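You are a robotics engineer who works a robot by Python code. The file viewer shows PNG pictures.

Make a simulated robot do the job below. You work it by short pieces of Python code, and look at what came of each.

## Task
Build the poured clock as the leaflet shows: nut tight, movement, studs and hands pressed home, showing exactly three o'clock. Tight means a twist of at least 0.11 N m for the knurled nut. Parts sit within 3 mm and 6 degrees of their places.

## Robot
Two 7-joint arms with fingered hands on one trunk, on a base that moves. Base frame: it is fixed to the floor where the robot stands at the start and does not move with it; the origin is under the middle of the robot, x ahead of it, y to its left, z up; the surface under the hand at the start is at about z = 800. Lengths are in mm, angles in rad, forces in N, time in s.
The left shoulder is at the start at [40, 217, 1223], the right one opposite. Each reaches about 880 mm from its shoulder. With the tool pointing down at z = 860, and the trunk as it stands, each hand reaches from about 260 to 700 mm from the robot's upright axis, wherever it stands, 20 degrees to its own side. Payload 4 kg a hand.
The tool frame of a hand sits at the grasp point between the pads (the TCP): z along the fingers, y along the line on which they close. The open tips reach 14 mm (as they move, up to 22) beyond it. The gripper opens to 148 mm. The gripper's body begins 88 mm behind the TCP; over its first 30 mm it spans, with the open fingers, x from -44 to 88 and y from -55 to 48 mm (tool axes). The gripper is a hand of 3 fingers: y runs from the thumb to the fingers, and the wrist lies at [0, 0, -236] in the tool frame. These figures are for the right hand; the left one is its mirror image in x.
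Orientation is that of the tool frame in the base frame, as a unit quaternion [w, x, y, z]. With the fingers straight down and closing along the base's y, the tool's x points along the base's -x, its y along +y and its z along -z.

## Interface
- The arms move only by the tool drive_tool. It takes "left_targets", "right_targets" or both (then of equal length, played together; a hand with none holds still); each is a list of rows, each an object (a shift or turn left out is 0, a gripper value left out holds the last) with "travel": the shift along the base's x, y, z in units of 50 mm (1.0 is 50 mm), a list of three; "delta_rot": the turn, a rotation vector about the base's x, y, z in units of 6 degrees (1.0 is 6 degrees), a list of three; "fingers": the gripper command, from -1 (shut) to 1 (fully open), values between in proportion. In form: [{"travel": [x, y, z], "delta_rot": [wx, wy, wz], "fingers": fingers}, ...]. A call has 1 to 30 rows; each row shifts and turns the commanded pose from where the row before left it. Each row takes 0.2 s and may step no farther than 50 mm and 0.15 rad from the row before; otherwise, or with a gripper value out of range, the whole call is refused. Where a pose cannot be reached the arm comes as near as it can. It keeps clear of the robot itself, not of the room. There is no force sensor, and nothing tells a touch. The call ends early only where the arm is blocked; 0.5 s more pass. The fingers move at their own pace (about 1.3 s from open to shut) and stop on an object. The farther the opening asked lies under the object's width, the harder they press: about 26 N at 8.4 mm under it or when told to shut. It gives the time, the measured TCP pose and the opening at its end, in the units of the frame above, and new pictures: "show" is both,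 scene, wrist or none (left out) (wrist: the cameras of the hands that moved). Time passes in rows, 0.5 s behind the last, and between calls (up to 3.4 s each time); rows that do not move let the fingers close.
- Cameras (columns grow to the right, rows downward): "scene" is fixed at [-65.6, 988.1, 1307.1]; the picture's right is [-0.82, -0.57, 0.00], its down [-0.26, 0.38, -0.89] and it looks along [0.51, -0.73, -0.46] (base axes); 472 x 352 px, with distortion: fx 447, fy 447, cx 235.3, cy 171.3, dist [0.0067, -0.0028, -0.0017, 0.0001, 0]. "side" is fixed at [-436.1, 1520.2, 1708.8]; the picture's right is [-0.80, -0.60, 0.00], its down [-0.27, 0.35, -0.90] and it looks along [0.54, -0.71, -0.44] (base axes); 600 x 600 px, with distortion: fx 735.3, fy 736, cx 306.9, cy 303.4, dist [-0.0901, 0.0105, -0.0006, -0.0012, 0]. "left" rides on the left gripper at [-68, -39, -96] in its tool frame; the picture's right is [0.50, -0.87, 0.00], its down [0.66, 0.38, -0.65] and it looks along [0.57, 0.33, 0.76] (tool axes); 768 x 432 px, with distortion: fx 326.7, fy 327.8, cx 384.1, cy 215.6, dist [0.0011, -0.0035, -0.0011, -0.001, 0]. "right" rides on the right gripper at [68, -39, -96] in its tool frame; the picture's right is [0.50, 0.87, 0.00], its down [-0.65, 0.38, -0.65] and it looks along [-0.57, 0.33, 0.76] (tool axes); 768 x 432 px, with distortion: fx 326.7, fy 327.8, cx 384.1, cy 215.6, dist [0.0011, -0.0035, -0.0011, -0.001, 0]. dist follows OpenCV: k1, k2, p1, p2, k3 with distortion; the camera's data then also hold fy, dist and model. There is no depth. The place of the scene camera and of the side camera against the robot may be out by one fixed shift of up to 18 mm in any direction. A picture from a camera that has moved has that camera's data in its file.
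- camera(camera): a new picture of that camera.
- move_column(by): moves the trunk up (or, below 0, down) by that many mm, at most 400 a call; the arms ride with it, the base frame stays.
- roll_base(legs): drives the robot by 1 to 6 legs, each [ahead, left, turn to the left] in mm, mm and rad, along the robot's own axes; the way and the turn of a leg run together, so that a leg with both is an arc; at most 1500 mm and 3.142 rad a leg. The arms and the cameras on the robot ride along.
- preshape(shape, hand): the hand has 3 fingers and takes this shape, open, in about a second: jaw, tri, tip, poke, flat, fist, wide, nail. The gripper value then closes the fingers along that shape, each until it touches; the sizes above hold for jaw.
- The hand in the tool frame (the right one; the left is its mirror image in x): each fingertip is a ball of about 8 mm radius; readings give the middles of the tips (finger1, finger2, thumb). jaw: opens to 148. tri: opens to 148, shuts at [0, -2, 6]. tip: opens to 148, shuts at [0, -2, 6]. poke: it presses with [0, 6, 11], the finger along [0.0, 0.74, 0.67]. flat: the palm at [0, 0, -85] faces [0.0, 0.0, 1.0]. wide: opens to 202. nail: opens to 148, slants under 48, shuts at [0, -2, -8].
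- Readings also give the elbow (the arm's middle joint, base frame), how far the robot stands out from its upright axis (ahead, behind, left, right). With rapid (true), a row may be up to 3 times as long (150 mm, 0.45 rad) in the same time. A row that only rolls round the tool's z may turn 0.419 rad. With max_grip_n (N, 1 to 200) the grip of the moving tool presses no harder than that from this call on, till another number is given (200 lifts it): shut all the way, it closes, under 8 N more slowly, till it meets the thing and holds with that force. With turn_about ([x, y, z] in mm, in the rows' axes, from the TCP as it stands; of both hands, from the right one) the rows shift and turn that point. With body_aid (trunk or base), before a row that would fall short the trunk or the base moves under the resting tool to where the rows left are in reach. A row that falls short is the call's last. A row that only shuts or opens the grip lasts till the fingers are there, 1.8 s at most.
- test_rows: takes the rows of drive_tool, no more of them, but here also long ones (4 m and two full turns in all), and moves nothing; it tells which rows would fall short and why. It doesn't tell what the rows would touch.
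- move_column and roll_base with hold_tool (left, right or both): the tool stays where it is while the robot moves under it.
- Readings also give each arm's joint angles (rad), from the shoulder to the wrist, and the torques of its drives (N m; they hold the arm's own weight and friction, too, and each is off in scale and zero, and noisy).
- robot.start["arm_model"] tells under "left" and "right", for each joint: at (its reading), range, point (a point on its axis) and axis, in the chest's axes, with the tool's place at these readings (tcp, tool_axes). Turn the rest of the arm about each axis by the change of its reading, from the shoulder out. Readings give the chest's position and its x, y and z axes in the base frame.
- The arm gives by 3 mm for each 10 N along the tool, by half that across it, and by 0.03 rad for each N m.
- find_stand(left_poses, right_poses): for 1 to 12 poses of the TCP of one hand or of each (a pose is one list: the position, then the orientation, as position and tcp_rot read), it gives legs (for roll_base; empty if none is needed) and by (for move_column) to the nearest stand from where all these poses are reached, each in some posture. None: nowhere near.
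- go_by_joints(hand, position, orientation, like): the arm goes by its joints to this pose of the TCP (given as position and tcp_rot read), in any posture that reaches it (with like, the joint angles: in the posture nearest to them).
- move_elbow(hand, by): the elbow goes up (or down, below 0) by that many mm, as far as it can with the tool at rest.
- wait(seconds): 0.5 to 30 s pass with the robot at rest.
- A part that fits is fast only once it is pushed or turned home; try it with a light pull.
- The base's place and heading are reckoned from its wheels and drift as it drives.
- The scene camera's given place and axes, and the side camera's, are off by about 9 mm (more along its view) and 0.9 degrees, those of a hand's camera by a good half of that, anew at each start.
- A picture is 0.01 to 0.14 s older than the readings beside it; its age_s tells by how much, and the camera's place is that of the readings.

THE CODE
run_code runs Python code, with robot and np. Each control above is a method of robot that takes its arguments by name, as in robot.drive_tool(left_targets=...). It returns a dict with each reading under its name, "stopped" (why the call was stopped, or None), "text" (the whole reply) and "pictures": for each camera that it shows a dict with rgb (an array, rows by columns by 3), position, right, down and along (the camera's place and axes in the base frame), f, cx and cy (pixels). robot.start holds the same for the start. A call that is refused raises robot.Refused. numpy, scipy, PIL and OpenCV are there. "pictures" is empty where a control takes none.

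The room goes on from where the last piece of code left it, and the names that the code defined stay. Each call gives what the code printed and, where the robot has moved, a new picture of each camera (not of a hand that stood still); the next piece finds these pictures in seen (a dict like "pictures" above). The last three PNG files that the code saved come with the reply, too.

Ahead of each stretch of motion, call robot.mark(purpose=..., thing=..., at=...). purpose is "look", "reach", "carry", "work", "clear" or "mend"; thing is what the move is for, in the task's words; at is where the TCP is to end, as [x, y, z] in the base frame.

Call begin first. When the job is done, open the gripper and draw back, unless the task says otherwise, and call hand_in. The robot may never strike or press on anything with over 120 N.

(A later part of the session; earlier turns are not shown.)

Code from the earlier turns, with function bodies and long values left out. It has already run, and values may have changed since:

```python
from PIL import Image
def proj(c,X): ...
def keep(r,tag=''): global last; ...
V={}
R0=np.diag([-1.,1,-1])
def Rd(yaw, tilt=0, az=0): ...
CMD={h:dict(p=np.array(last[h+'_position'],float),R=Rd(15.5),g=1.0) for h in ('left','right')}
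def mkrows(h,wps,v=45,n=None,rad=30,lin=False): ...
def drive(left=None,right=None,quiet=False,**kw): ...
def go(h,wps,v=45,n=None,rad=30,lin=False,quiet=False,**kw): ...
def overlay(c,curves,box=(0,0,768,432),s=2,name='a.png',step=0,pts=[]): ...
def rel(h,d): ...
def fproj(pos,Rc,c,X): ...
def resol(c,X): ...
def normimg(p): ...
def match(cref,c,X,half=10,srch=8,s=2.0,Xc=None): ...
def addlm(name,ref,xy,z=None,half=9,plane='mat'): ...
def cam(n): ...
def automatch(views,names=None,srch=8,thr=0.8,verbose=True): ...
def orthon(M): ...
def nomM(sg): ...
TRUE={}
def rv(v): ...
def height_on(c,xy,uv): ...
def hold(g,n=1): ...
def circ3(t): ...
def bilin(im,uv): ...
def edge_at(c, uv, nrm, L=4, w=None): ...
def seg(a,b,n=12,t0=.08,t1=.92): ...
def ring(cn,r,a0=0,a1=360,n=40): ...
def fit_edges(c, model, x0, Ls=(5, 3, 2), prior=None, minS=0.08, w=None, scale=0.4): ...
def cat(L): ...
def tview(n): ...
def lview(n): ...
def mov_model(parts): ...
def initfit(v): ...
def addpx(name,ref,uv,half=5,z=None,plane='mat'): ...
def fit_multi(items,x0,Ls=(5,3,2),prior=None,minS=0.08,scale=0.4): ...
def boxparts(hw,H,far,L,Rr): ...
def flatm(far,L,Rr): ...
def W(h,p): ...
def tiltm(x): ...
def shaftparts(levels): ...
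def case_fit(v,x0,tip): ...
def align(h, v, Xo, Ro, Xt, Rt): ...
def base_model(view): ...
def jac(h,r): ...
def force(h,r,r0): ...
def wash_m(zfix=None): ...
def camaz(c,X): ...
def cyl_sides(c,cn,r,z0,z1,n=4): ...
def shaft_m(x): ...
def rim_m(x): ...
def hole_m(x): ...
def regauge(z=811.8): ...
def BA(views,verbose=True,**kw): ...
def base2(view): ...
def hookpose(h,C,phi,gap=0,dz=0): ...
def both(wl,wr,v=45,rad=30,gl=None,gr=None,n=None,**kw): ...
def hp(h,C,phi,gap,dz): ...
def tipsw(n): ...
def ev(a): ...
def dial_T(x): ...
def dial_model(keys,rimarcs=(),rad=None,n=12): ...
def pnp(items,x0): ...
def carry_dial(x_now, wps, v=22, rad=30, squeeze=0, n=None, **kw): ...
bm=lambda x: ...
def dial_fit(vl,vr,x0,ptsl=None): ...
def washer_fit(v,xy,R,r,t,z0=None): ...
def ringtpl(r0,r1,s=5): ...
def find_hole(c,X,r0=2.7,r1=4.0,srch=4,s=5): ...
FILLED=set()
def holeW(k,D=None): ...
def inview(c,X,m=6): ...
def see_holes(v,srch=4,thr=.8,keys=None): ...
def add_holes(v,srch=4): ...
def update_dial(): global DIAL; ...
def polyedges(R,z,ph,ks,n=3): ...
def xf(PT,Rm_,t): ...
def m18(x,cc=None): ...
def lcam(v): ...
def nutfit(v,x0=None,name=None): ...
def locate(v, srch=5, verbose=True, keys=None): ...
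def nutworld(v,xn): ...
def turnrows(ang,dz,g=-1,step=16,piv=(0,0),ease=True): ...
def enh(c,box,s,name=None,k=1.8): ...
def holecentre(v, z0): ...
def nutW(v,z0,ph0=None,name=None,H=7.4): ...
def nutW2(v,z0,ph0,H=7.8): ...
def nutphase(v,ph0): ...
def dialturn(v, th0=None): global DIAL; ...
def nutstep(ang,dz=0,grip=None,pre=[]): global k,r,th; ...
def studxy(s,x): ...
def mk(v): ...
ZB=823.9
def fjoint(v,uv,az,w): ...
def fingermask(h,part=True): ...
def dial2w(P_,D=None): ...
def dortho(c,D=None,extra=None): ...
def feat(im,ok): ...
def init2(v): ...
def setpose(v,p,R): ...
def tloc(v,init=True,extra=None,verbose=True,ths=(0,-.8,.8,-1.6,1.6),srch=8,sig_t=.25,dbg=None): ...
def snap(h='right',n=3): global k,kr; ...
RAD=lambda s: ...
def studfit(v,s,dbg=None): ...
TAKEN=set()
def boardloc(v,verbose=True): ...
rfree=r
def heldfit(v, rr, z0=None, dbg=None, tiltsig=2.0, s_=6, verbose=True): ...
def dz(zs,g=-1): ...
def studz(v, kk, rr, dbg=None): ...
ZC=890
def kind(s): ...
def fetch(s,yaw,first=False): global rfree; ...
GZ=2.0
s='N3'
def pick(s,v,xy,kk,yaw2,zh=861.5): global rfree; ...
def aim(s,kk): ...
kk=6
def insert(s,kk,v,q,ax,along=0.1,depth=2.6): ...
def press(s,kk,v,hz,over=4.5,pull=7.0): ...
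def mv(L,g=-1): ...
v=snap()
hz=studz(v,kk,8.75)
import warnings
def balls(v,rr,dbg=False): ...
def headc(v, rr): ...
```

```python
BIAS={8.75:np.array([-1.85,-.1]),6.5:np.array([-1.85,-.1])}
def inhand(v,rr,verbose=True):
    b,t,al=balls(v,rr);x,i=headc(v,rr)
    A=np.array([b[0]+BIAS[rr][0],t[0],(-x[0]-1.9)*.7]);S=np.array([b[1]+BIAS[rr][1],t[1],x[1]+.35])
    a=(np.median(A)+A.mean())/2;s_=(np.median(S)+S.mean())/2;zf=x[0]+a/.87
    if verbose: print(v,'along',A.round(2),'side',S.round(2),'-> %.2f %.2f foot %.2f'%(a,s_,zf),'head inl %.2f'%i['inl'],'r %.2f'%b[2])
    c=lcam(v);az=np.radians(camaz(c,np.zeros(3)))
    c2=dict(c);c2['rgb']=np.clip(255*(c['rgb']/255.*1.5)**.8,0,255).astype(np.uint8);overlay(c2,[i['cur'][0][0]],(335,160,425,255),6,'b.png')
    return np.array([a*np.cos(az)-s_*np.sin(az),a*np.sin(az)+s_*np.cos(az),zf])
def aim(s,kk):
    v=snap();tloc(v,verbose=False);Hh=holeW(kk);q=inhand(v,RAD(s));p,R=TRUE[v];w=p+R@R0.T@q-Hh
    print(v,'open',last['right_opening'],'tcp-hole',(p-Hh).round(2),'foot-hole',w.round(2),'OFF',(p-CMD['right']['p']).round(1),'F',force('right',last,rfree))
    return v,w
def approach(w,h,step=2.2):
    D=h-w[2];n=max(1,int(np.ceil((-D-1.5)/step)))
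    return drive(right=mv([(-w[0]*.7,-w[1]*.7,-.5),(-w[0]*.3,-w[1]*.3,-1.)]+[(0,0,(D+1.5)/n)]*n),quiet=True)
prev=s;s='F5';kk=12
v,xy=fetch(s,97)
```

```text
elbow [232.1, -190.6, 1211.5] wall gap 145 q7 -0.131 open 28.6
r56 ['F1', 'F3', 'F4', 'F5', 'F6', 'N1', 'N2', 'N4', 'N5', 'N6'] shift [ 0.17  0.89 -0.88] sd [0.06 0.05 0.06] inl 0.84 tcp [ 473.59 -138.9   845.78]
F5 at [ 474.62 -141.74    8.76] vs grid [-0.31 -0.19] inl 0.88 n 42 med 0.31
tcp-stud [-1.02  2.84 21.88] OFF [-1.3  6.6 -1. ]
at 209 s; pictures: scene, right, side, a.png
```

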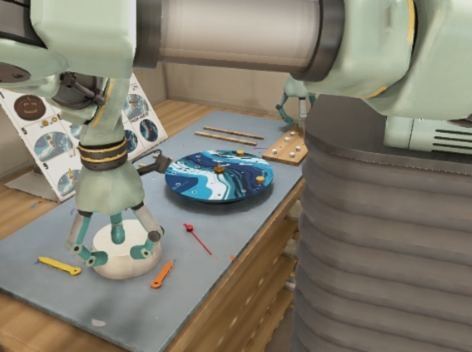

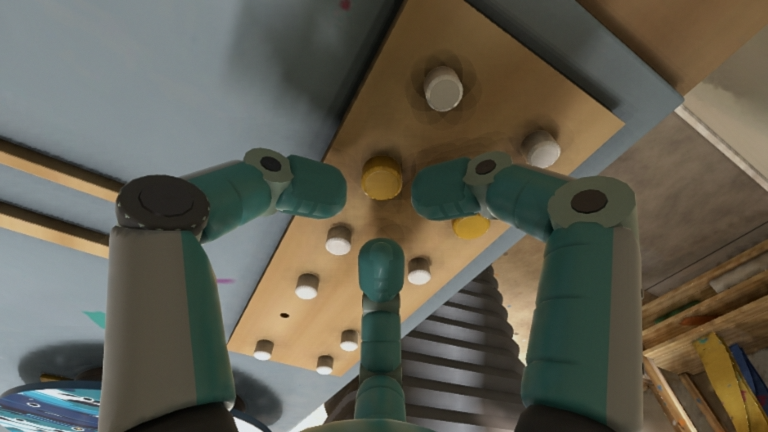

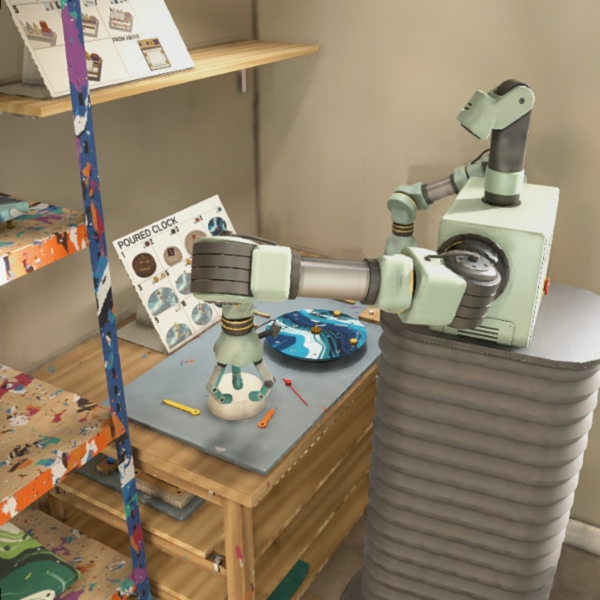

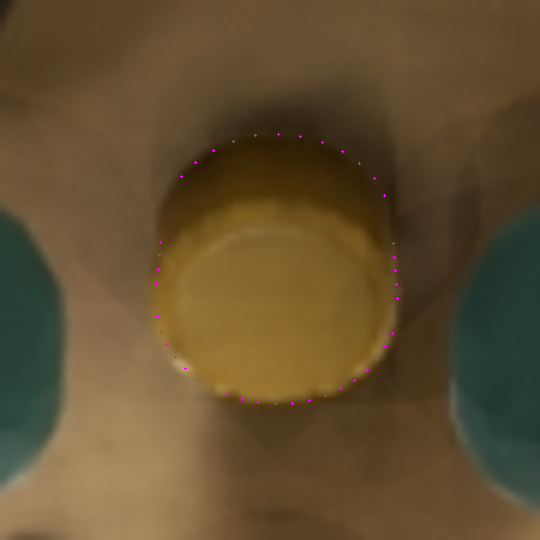

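```python
def pick(s,v,xy,kk,yaw2,zh=863.5):
    global rfree
    p=rel('right',np.array([*xy,ZB+GZ])-TRUE[v][0])
    r=go('right',[(p+[0,0,10],None,None),(p,None,None)],v=8,rad=6,quiet=True)
    v=snap(n=2);boardloc(v,False);xy,im=studfit(v,s,'a.png');e=np.array([*xy,ZB+GZ])-TRUE[v][0];print('before grip: off',(-e).round(2))
    if np.abs(e).max()>3: raise RuntimeError('off')
    pre=mv([e],CMD['right']['g']) if np.abs(e).max()>.7 else []
    r=drive(right=pre+hold(-1,1),max_grip_n=10,quiet=True)
    print('grip',r['right_opening'],r['right_fingertips'])
    if abs(r['right_opening']-(2*RAD(s)-2.2))>2.5: raise RuntimeError('odd grip')
    TAKEN.add(s);Hh=holeW(kk)
    robot.mark(purpose='carry',thing=kind(s),at=[*map(float,Hh[:2]),850.0])
    lift=dz([3,7,12]);p0=CMD['right']['p'].copy();CMD['right']['p']=p0+[0,0,22]
    wps=[([p0[0],p0[1],ZC+2],None,-1),(W('right',[*Hh[:2],ZC+2]),Rd(yaw2),-1),(W('right',[*Hh[:2],zh]),Rd(yaw2),-1)]
    rows,_=mkrows('right',wps,46,None,20);CMD['right']['p']=p0
    r=drive(right=lift+rows,quiet=True);rfree=r
    return aim(s,kk)
v,w=pick(s,v,xy,kk,97)
approach(w,7.0);rfree=last
v,w=aim(s,kk)
```

```text
F5 at [ 474.71 -141.66    8.88] vs grid [-0.21 -0.11] inl 0.98 n 42 med 0.27
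before grip: off [ 1.87  0.18 -0.63]
grip 14.6 [[11.9, 6.9, -9.5], [-12.0, 6.5, -9.1], [0.2, -15.3, -8.1]]
r58 along [-0.19  0.58  1.07] side [0.18 0.88 0.56] -> 0.53 0.55 foot -2.81 head inl 0.87 r 14.81
r58 open 15.0 tcp-hole [-1.01  1.16 15.15] foot-hole [-0.26  1.06 12.33] OFF [-1.   5.2 -0.9] F [0. 0. 0.]
r59 along [-0.12  0.58  0.92] side [0.2  0.88 0.45] -> 0.52 0.48 foot -2.61 head inl 0.82 r 14.79
r59 open 15.0 tcp-hole [ 1.26  0.94 11.06] foot-hole [1.95 0.81 8.45] OFF [1.  6.  0.3] F [0. 0. 0.]
at 217 s; pictures: scene, right, side, a.png, b.png
```

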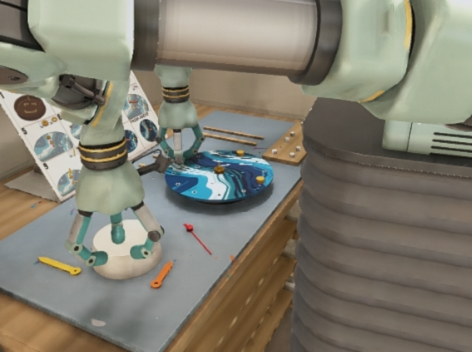

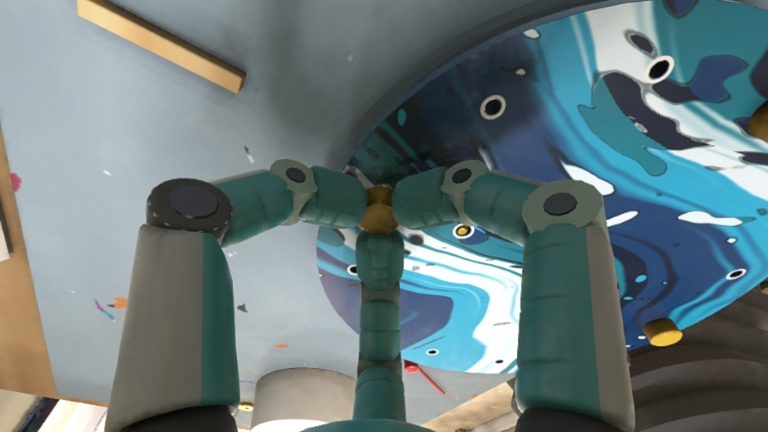

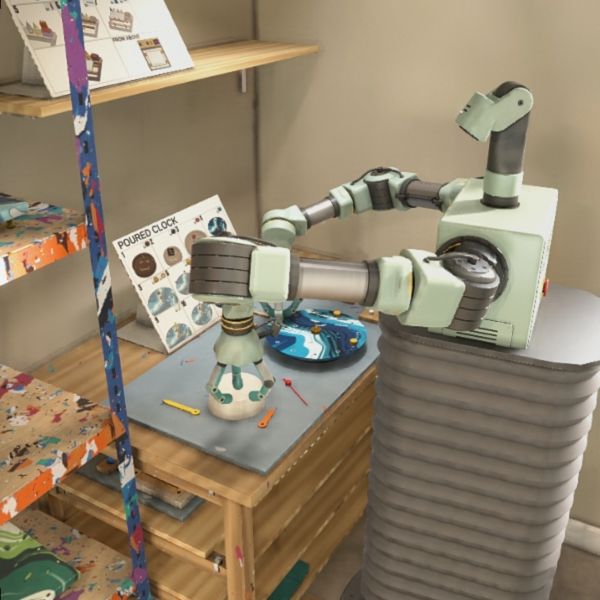

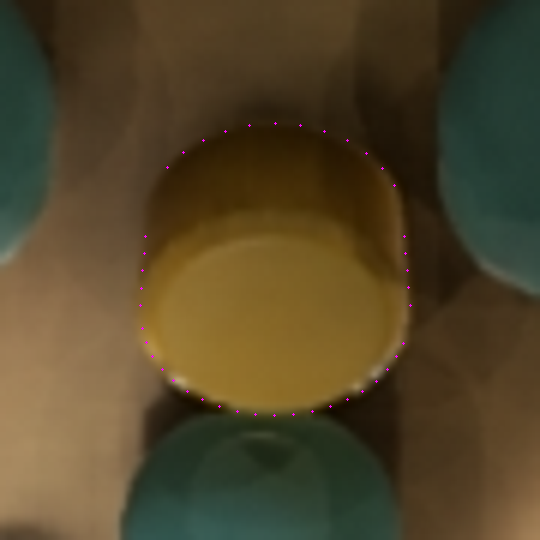

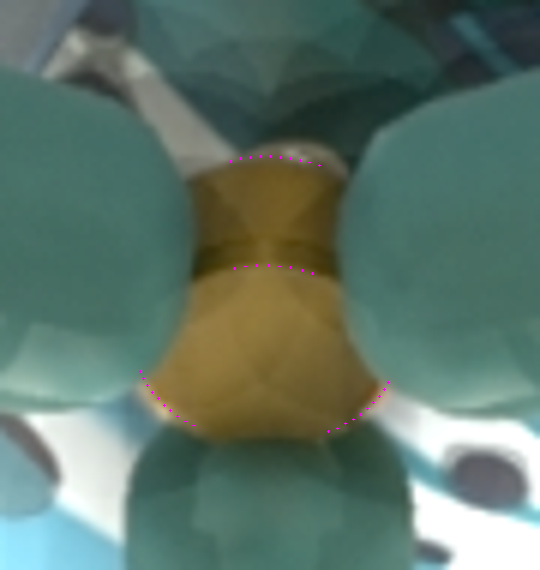

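```python
def place(s,kk,v,w):
    global rfree
    for it in range(3):
        if np.hypot(*w[:2])<.75: break
        approach(w,min(6.0,w[2]-1.5) if w[2]>7 else w[2]-.2) if w[2]>7 else drive(right=mv([(-w[0],-w[1],0)]),quiet=True)
        v,w=aim(s,kk)
    robot.mark(purpose='work',thing=kind(s),at=[*map(float,holeW(kk)[:2]),850.0])
    z0=TRUE[v][0][2]-(w[2]-2.4)
    approach(w,2.4,step=1.6)
    v,w=aim(s,kk);hz=studz(v,kk,RAD(s));print('short %.2f'%(TRUE[v][0][2]-z0))
    return v,w,hz,TRUE[v][0][2]-z0,force('right',last,rfree)
v,w,hz,sh,F=place(s,kk,v,w)
```

```text
r60 along [-0.07  0.58  0.97] side [0.26 0.88 0.39] -> 0.54 0.45 foot -2.67 head inl 0.82 r 14.84
r60 open 15.0 tcp-hole [-1.98  0.11  8.28] foot-hole [-1.3  -0.05  5.6 ] OFF [-0.3  6.  -0. ] F [ 0.1 -0.2 -0. ]
r61 along [-0.05  0.58  0.99] side [0.29 0.88 0.39] -> 0.54 0.46 foot -2.69 head inl 0.84 r 14.83
r61 open 15.0 tcp-hole [-0.95  0.02  8.36] foot-hole [-0.26 -0.15  5.66] OFF [-0.6  5.8  0.1] F [-0.5 -0.4  1.3]
r62 along [0.02 0.58 1.04] side [0.32 0.88 0.62] -> 0.56 0.61 foot -2.74 head inl 0.79 r 14.78
r62 open 15.0 tcp-hole [0.02 0.1  4.84] foot-hole [0.84 0.01 2.1 ] OFF [ 0.1  5.8 -0.2] F [ 0.3 -0.4 -0.5]
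r62 head over dial 1.50 side 0.35 inl 0.79
short -0.25
at 220 s; pictures: scene, right, side, b.png
```

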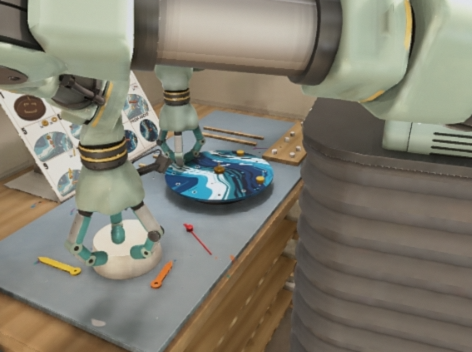

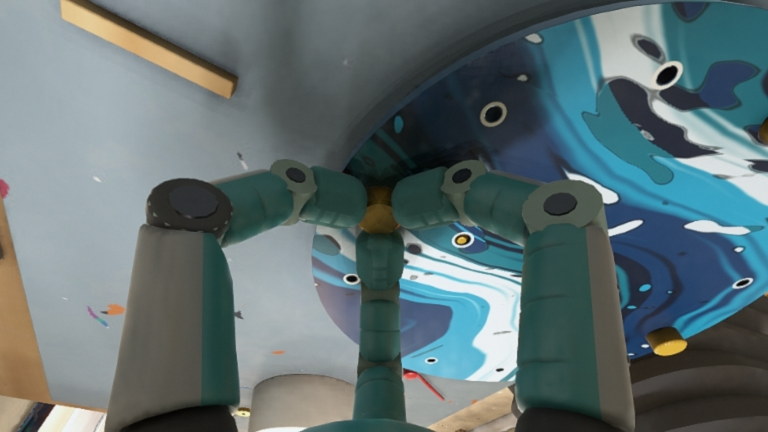

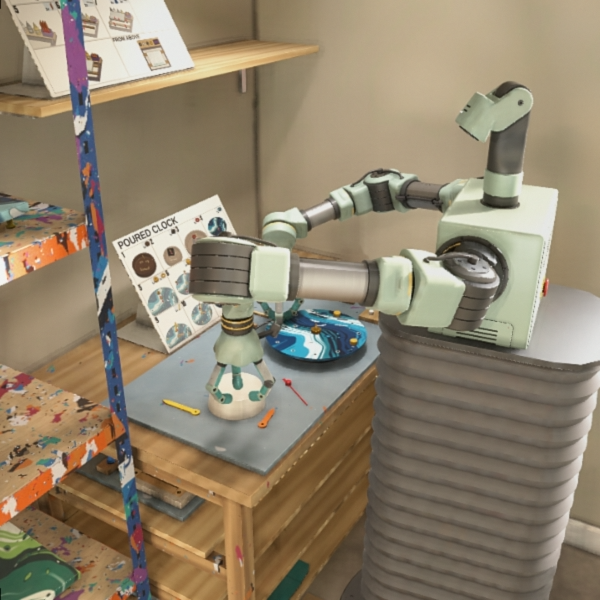

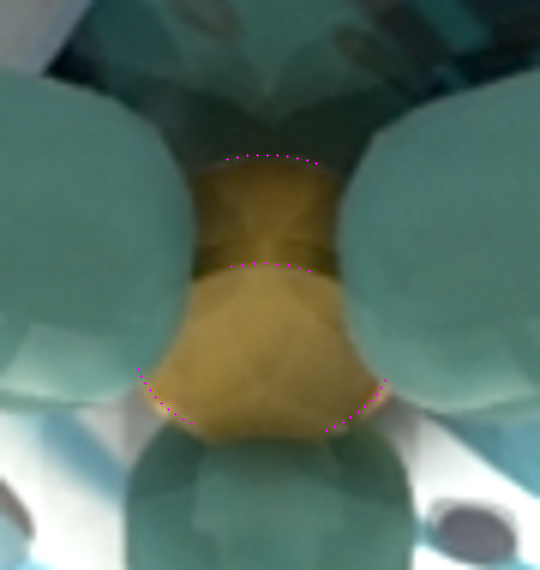

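```python
h1,h2,F2=press(s,kk,v,(hz+w[2])/2,over=4.8,pull=7.0)
```

```text
r63 head over dial 0.01 side -0.16 inl 0.87
press F [ 1.5  0.1 -7.2] tcp-hole [-0.44  0.44  1.33]
r64 head over dial -0.08 side 0.14 inl 0.87
pull F [-1.  -2.1  3.6] tcp-hole [-0.72  0.35  2.43] read z 850.9 cmd z 853.7 open 14.8
at 222 s; pictures: scene, side, c.png
```

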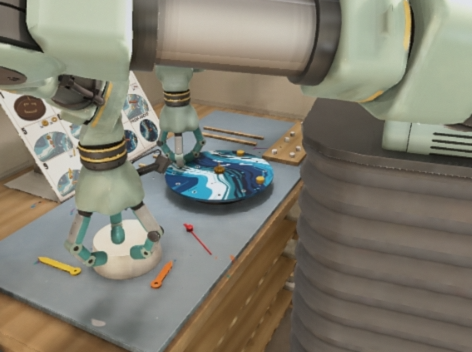

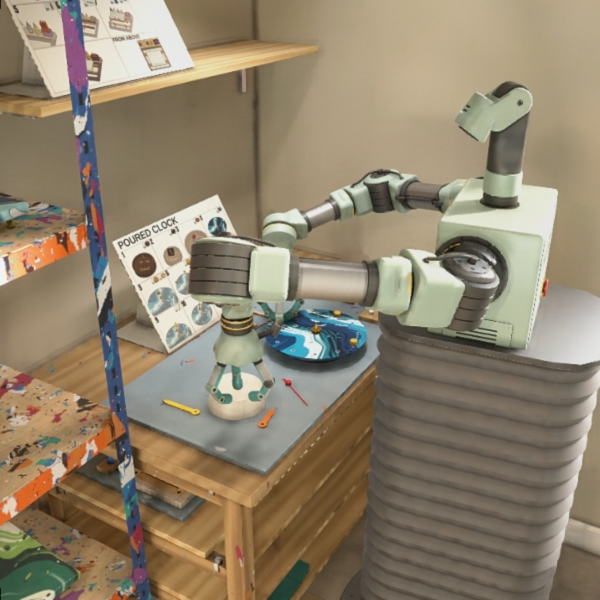

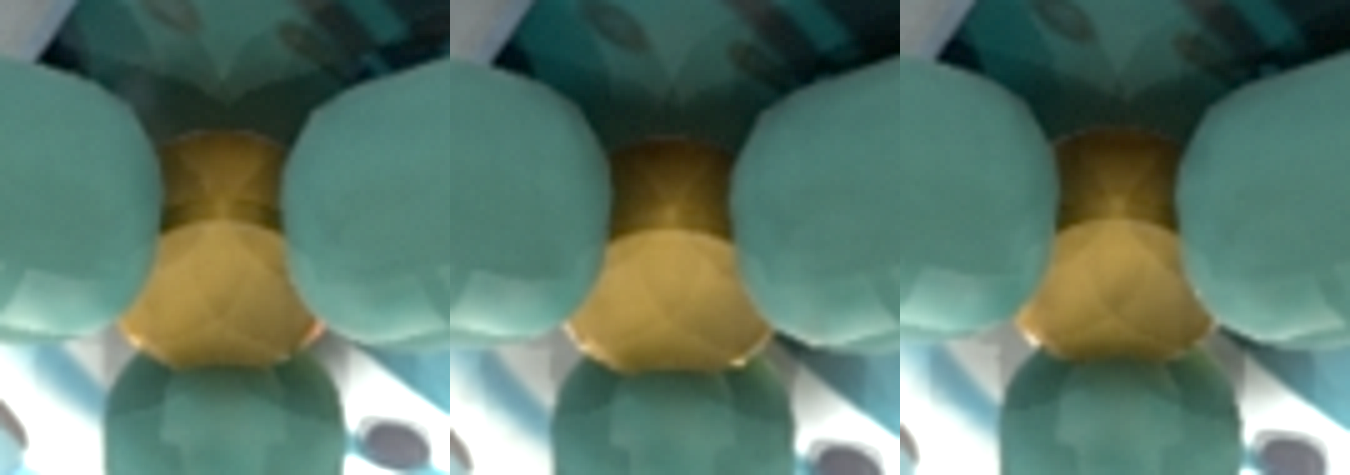

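```python
FILLED.add(12)
GAIN=.8
def approach(w,h,step=2.2):
    D=h-w[2];n=max(1,int(np.ceil((-D-1.5)/step)));d=-w[:2]*GAIN
    return drive(right=mv([(d[0]*.7,d[1]*.7,-.5),(d[0]*.3,d[1]*.3,-1.)]+[(0,0,(D+1.5)/n)]*n),quiet=True)
prev=s;s='N5';kk=9
v,xy=fetch(s,157)
v,w=pick(s,v,xy,kk,157)
approach(w,7.5);rfree=last
v,w=aim(s,kk)
```

```text
elbow [188.3, -205.3, 1214.9] wall gap 136 q7 -1.126 open 29.5
r65 ['F3', 'F4', 'F6', 'N2', 'N5'] shift [0.09 0.71 0.02] sd [0.04 0.04 0.06] inl 0.81 tcp [ 424.43 -146.29  846.57]
N5 at [ 425.57 -148.23    8.66] vs grid [ 0.14 -0.29] inl 0.79 n 42 med 0.33
tcp-stud [-1.14  1.94 22.67] OFF [-1.   5.7 -0.2]
N5 at [ 425.31 -148.1     8.81] vs grid [-0.12 -0.15] inl 0.86 n 42 med 0.29
before grip: off [ 1.81  0.77 -0.14]
grip 15.3 [[12.6, 7.6, -9.1], [-13.6, 6.7, -9.0], [0.4, -14.8, -8.6]]
r67 along [-0.68 -0.26  0.53] side [0.36 0.05 0.42] -> -0.20 0.32 foot -2.89 head inl 0.89 r 14.63
r67 open 15.1 tcp-hole [-3.48  2.19 15.54] foot-hole [-3.71  2.48 12.65] OFF [-3.5  6.2 -0.5] F [0. 0. 0.]
r68 along [-0.89 -0.3   0.7 ] side [0.42 1.25 0.47] -> -0.23 0.59 foot -3.17 head inl 0.97 r 14.79
r68 open 15.0 tcp-hole [ 0.31 -0.48 11.38] foot-hole [0.01 0.07 8.21] OFF [-2.7  5.5  0.5] F [0. 0. 0.]
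at 235 s; pictures: scene, right, side, a.png, b.png
```

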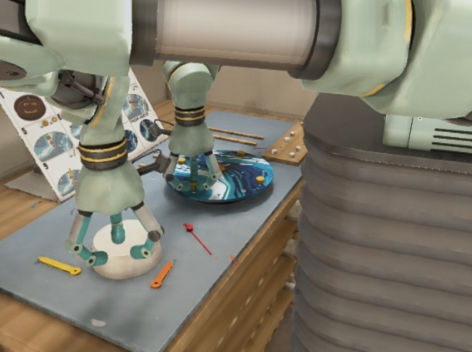

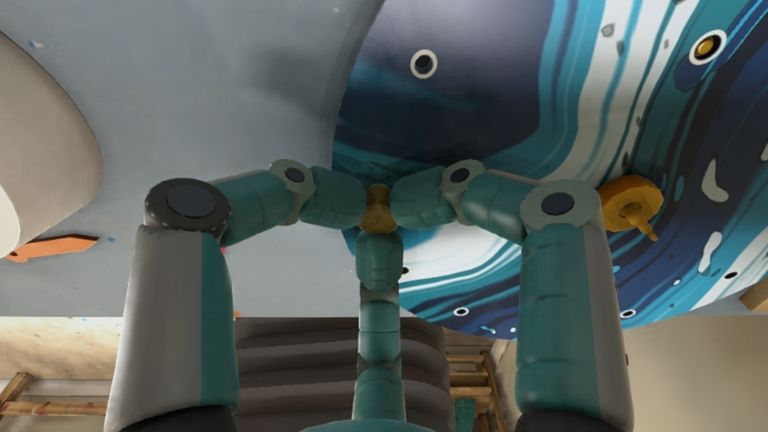

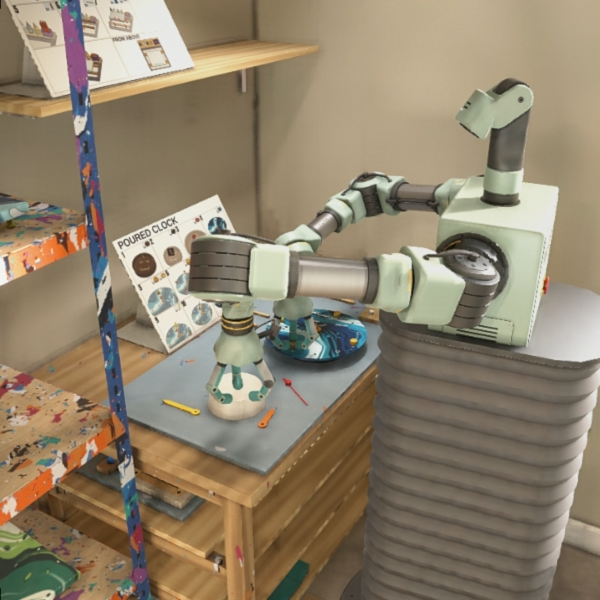

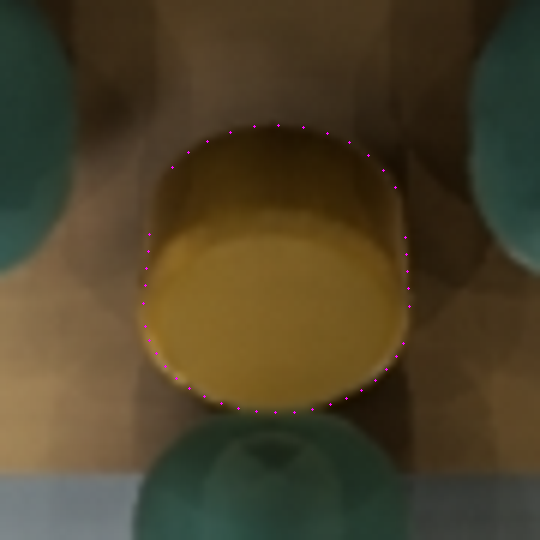

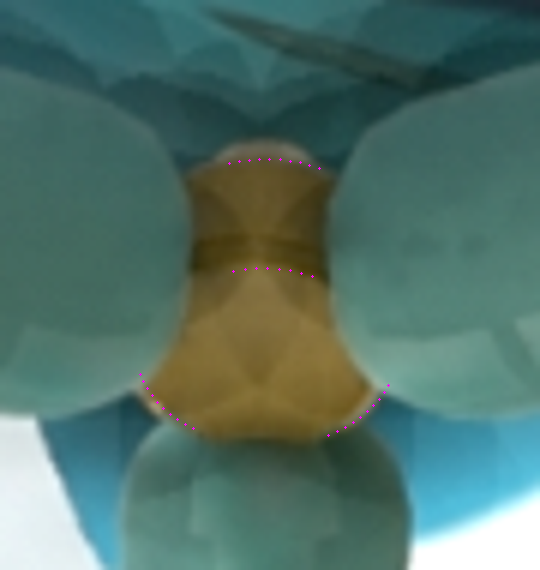

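```python
def finish(s,kk,v,w):
    v,w,hz,sh,F=place(s,kk,v,w)
    if sh>1.0 or F[2]<-2.5 or w[2]>3.4: print('NOT IN');return v,w,False
    h1,h2,F2=press(s,kk,v,(hz+w[2])/2,over=4.9,pull=7.2)
    ok=h1<.5 and h2<.5;print('home' if ok else 'CHECK')
    if ok: FILLED.add(kk)
    return v,w,ok
v,w,ok=finish(s,kk,v,w)
```

```text
r69 along [-0.06  0.17  0.72] side [0.43 1.25 0.38] -> 0.22 0.56 foot -2.67 head inl 0.92 r 14.13
r69 open 14.3 tcp-hole [1.57 0.2  7.65] foot-hole [1.74 0.79 4.98] OFF [-1.4  6.2  2.5] F [-0.4 -0.9 -2.4]
r69 head over dial 2.09 side -1.23 inl 0.63
short 2.08
NOT IN
at 236 s; pictures: scene, right, side, b.png
```

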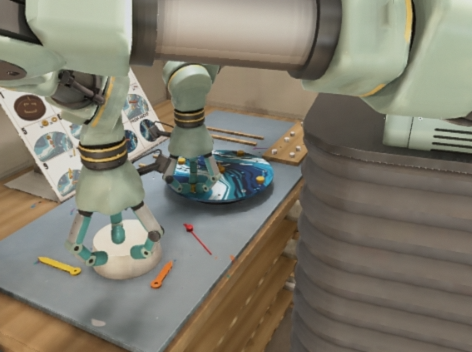

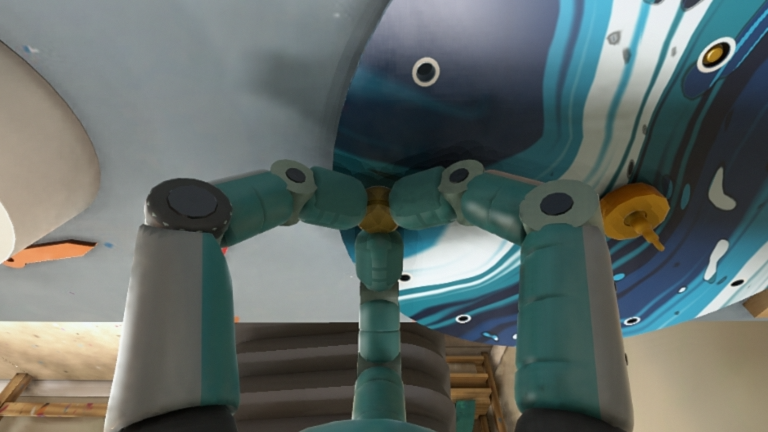

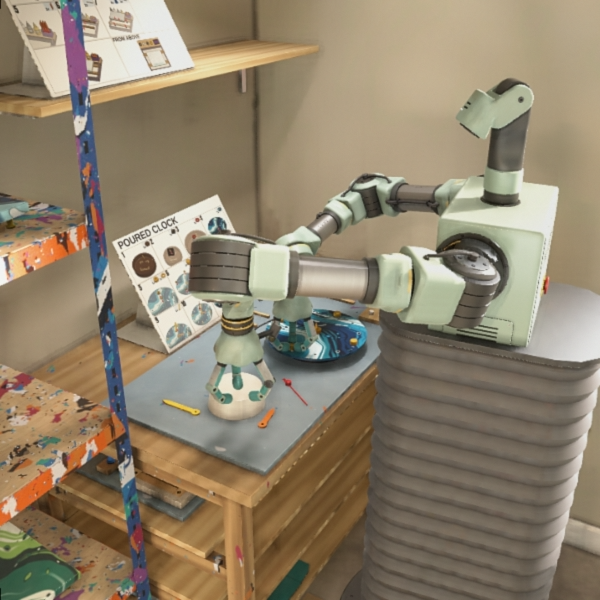

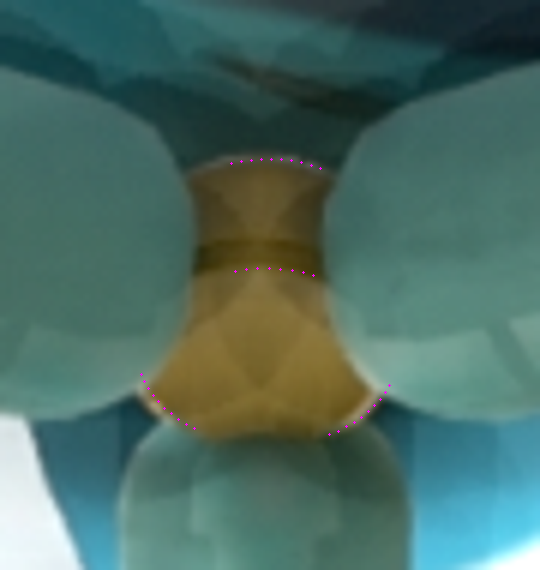

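```python
def retry(s,kk,v,w,sh):
    robot.mark(purpose='mend',thing=kind(s),at=[*map(float,holeW(kk)[:2]),856.0])
    drive(right=mv([(-w[0]*.4,-w[1]*.4,sh+.6),(-w[0]*.6,-w[1]*.6,1.2)]),quiet=True)
    return aim(s,kk)
v,w=retry(s,kk,v,w,2.1)
if np.hypot(*w[:2])<.75: v,w,ok=finish(s,kk,v,w)
```

```text
r70 along [-0.62  0.06  0.93] side [0.2  0.84 0.15] -> 0.09 0.30 foot -3.12 head inl 0.95 r 14.38
r70 open 13.3 tcp-hole [-0.32 -1.64  9.65] foot-hole [-0.26 -1.33  6.52] OFF [-1.5  5.2  0.6] F [-0.5 -0.9  2.1]
at 237 s; pictures: scene, side, b.png
```

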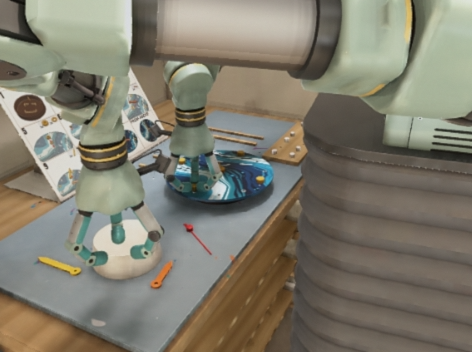

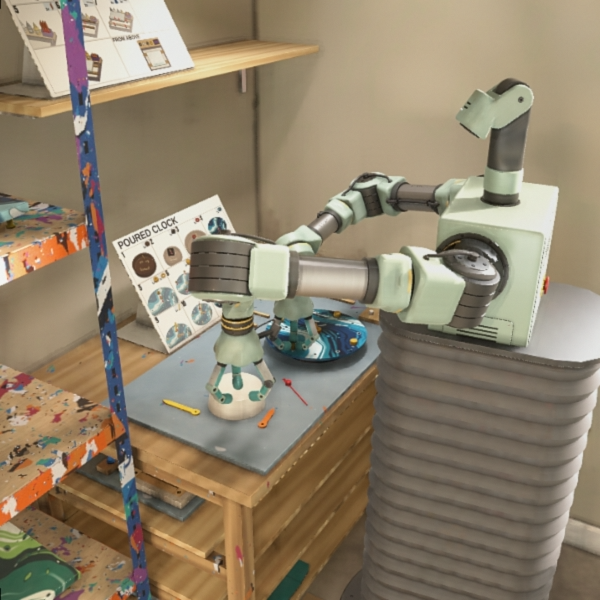

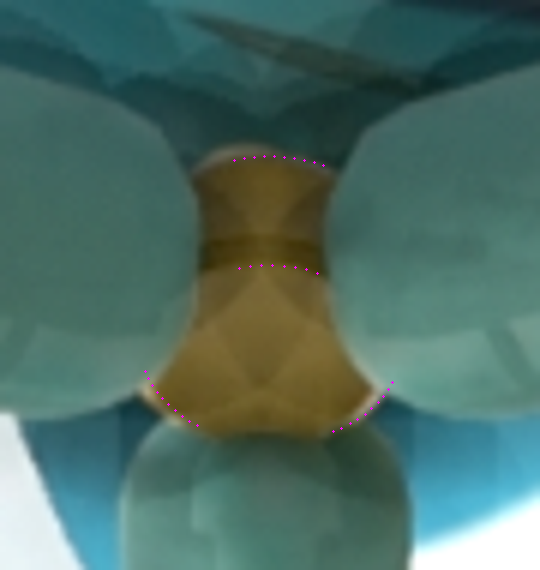

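```python
drive(right=mv([(.15,.8,-.5),(0,0,-.8)]),quiet=True)
v,w=aim(s,kk)
if np.hypot(*w[:2])<.75: v,w,ok=finish(s,kk,v,w)
```

```text
r71 along [-0.18  0.06  0.97] side [0.21 0.84 0.04] -> 0.17 0.29 foot -3.08 head inl 0.92 r 14.17
r71 open 13.3 tcp-hole [ 0.21 -0.56  8.21] foot-hole [ 0.35 -0.26  5.13] OFF [-1.2  5.5  0.5] F [ 0.1 -0.2 -0.5]
r72 along [0.08 0.06 0.89] side [0.21 0.84 0.18] -> 0.21 0.31 foot -2.92 head inl 0.89 r 14.05
r72 open 13.3 tcp-hole [-0.49 -0.05  5.18] foot-hole [-0.32  0.28  2.26] OFF [-1.6  5.8  0.2] F [-0.4 -0.  -0.3]
r72 head over dial 2.56 side -0.14 inl 0.84
short -0.30
r73 head over dial 0.14 side -0.10 inl 0.89
press F [ 0.1 -1.7 -5.9] tcp-hole [-0.25 -0.1   2.36]
r74 head over dial -0.07 side -0.34 inl 0.97
pull F [-0.3 -2.4  5.4] tcp-hole [-0.26 -0.11  2.79] read z 851.1 cmd z 853.1 open 13.8
home
at 241 s; pictures: scene, right, side, b.png, c.png
```

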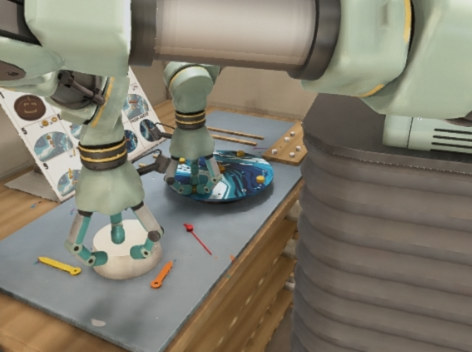

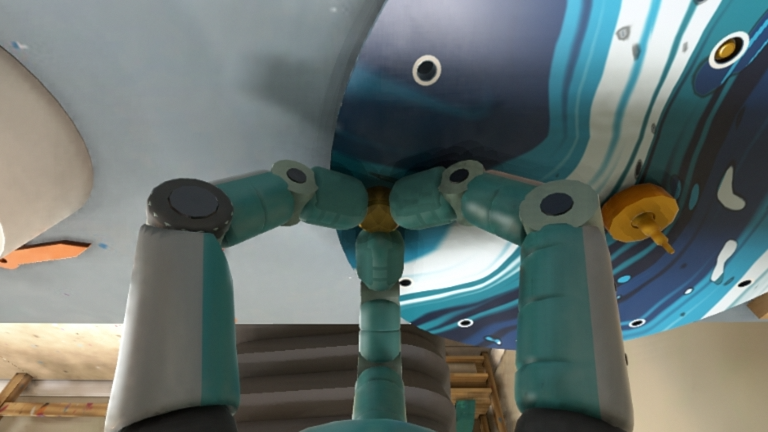

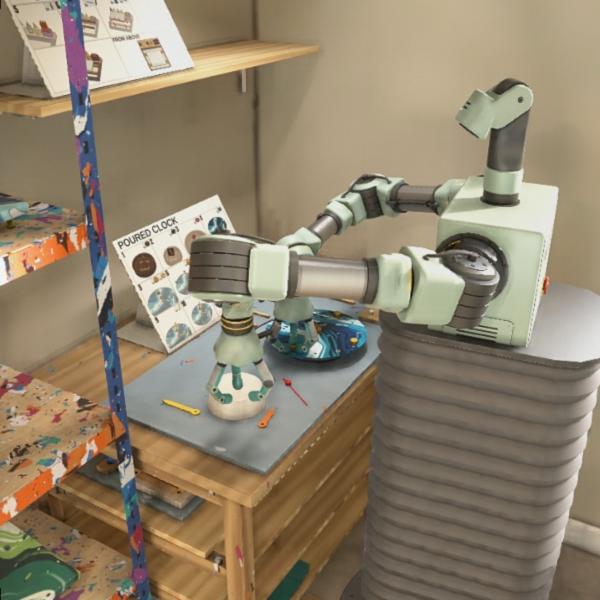

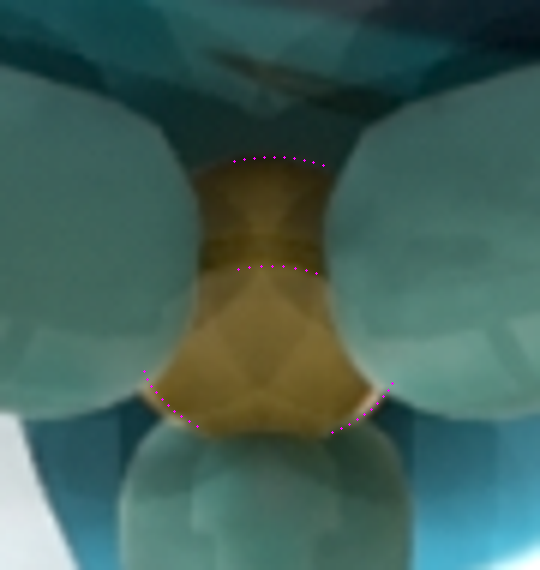

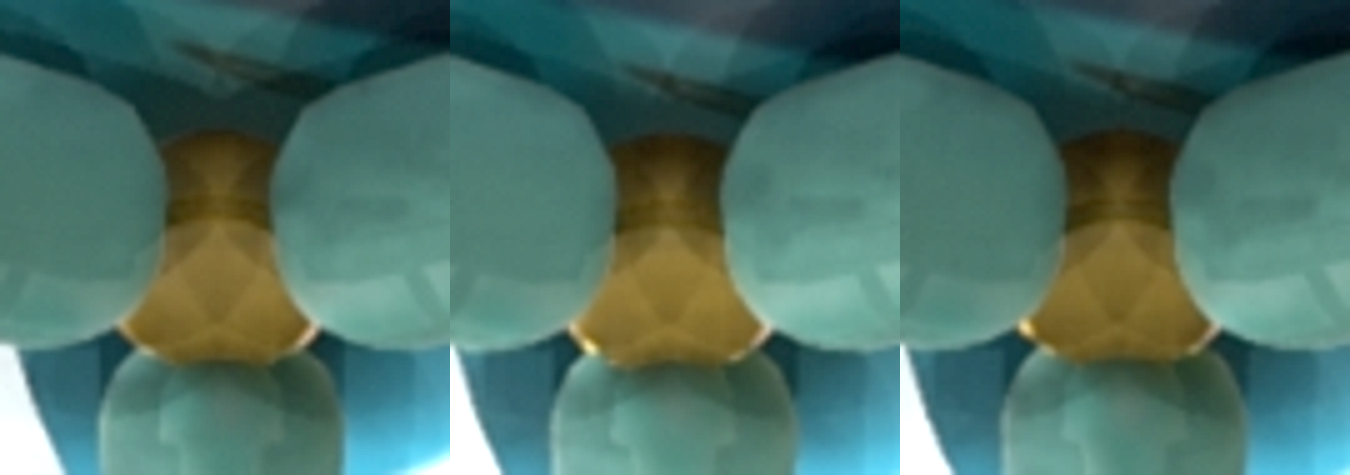

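```python
CU=np.array([1.9,.4,0.])
def pick(s,v,xy,kk,yaw2,zh=866):
    global rfree
    p=rel('right',np.array([*xy,ZB+GZ])-TRUE[v][0]-CU*[.8,.8,0])
    r=go('right',[(p+[0,0,10],None,None),(p,None,None)],v=8,rad=6,quiet=True)
    v=snap(n=2);boardloc(v,False);xy,im=studfit(v,s,'a.png');e=np.array([*xy,ZB+GZ])-TRUE[v][0];print('before grip: off',(-e).round(2))
    if np.abs(e).max()>3: raise RuntimeError('off')
    pre=mv([e],CMD['right']['g']) if np.abs(e).max()>.8 else []
    r=drive(right=pre+hold(-1,1),max_grip_n=10,quiet=True)
    print('grip',r['right_opening'],r['right_fingertips'])
    if abs(r['right_opening']-(2*RAD(s)-2.2))>2.5: raise RuntimeError('odd grip')
    TAKEN.add(s);Hh=holeW(kk)
    robot.mark(purpose='carry',thing=kind(s),at=[*map(float,Hh[:2]),850.0])
    lift=dz([3,7,12]);p0=CMD['right']['p'].copy();CMD['right']['p']=p0+[0,0,22]
    o=Hh[:2]-np.array([-0.3,5.0 if Hh[1]>200 else 4.2])
    wps=[([p0[0],p0[1],ZC+2],None,-1),([*o,ZC+2],Rd(yaw2),-1),([*o,zh],Rd(yaw2),-1)]
    rows,_=mkrows('right',wps,46,None,20);CMD['right']['p']=p0
    r=drive(right=lift+rows,quiet=True);rfree=r
    v,w=aim(s,kk)
    d=-(w+CU)[:2];D=6.6-w[2]-.5;n=int(np.ceil((-D-1.5)/2.2))
    rfree=drive(right=mv([(d[0]*.7,d[1]*.7,-.5),(d[0]*.3,d[1]*.3,-1.)]+[(0,0,(D+1.5)/n)]*n),quiet=True)
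    return aim(s,kk)
def finish(s,kk,v,w):
    v,w,hz,sh,F=place(s,kk,v,w)
    if sh>1.0 or F[2]<-2.5 or w[2]>3.6: print('NOT IN');return v,w,False
    h1,h2,F2=press(s,kk,v,(hz+w[2])/2,over=5.4,pull=7.7)
    ok=h1<.5 and h2<.5;print('home' if ok else 'CHECK')
    if ok: FILLED.add(kk)
    return v,w,ok
prev=s;s='F1';kk=1
v,xy=fetch(s,97)
v,w=pick(s,v,xy,kk,110)
```

```text
elbow [287.3, -160.2, 1185.5] wall gap 168 q7 0.469 open 27.6
r75 ['F1', 'N1', 'N2'] shift [-0.12 -0.05 -0.27] sd [0.13 0.12 0.18] inl 0.86 tcp [450.28  37.68 846.56]
F1 at [451.93  36.41   6.5 ] vs grid [ 0.01 -0.05] inl 0.90 n 42 med 0.21
tcp-stud [-1.65  1.27 22.66] OFF [-1.6  5.2 -0.2]
F1 at [452.03  36.33   6.58] vs grid [ 0.12 -0.13] inl 0.98 n 42 med 0.14
before grip: off [-1.07  0.51 -0.24]
grip 10.3 [[9.8, 6.5, -8.9], [-9.6, 6.4, -9.4], [0.4, -12.8, -9.4]]
r77 along [-0.25  0.57  1.27] side [0.73 0.91 0.88] -> 0.55 0.86 foot -3.08 head inl 0.95 r 12.64
r77 open 9.8 tcp-hole [ 0.76  3.28 19.55] foot-hole [ 1.74  3.58 16.47] OFF [0.5 8.3 1.8] F [0. 0. 0.]
r78 along [-0.91  0.57  1.65] side [0.89 0.91 1.7 ] -> 0.50 1.04 foot -3.68 head inl 0.87 r 12.56
r78 open 9.4 tcp-hole [-2.57 -2.56  8.21] foot-hole [-1.51 -2.09  4.53] OFF [0.8 6.4 0.8] F [0. 0. 0.]
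at 252 s; pictures: scene, right, side, a.png, b.png
```

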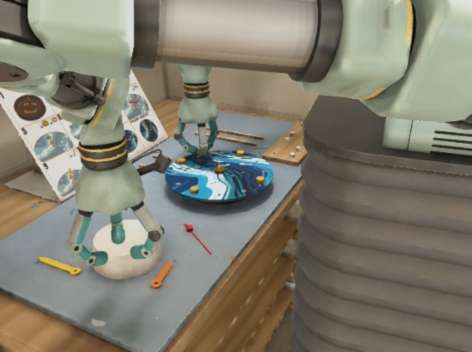

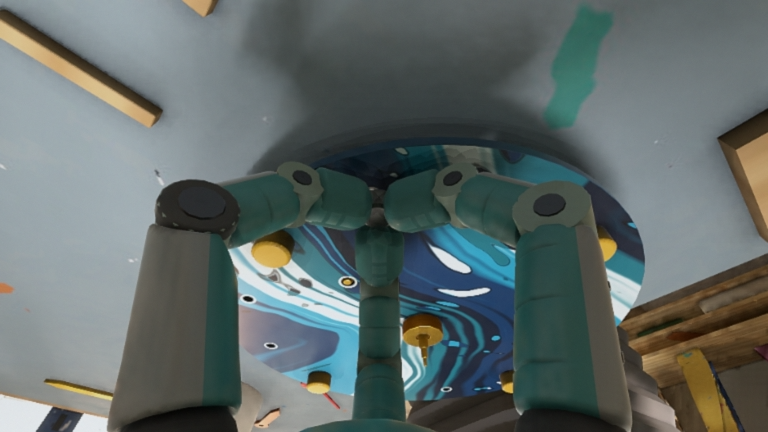

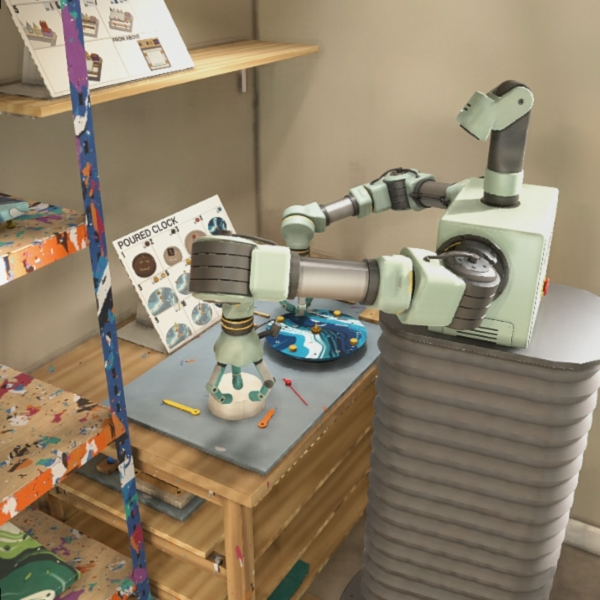

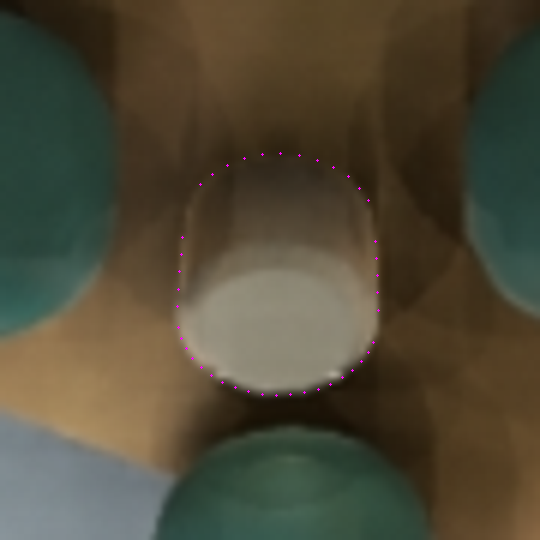

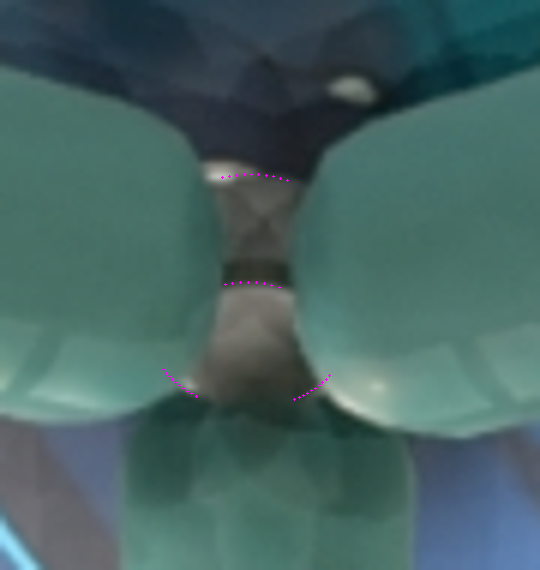

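```python
def inhand(v,rr,verbose=True):
    b,t,al=balls(v,rr);x,i=headc(v,rr)
    if rr>8: A=np.array([b[0]+BIAS[rr][0],t[0],(-x[0]-2.3)*.7]);S=np.array([b[1]+BIAS[rr][1],t[1],x[1]+.35])
    else: A=np.array([b[0]+BIAS[rr][0],t[0],(-x[0]-ZW)*.6]);S=np.array([b[1]+BIAS[rr][1],t[1],b[1]+BIAS[rr][1]])
    a=(np.median(A)+A.mean())/2;s_=(np.median(S)+S.mean())/2;zf=x[0]+a/.87
    if verbose: print(v,'along',A.round(2),'side',S.round(2),'-> %.2f %.2f foot %.2f'%(a,s_,zf),'head %.2f inl %.2f'%(x[0],i['inl']),'r %.2f'%b[2],al.round(1))
    c=lcam(v);az=np.radians(camaz(c,np.zeros(3)))
    c2=dict(c);c2['rgb']=np.clip(255*(c['rgb']/255.*1.5)**.8,0,255).astype(np.uint8);overlay(c2,[i['cur'][0][0]],(335,160,425,255),6,'b.png')
    return np.array([a*np.cos(az)-s_*np.sin(az),a*np.sin(az)+s_*np.cos(az),zf])
ZW=3.3
drive(right=mv([(.6,.8,1.3),(.8,1.1,0)]),quiet=True)
v,w=aim(s,kk)
Image.fromarray(np.clip(np.hstack([balls(a,6.5,True) for a in ('r77','r78',v)])*1.8,0,255).astype(np.uint8)).save('a.png')
```

```text
r79 along [0.18 0.19 0.72] side [0.51 0.55 0.51] -> 0.28 0.52 foot -4.18 head -4.50 inl 0.84 r 12.04 [  8.1   7.7 -10. ]
r79 open 7.6 tcp-hole [-1.08 -1.3   8.52] foot-hole [-0.53 -1.08  4.34] OFF [ 0.9  5.8 -0.2] F [0.2 0.2 1.6]
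at 253 s; pictures: scene, side, b.png, a.png
```

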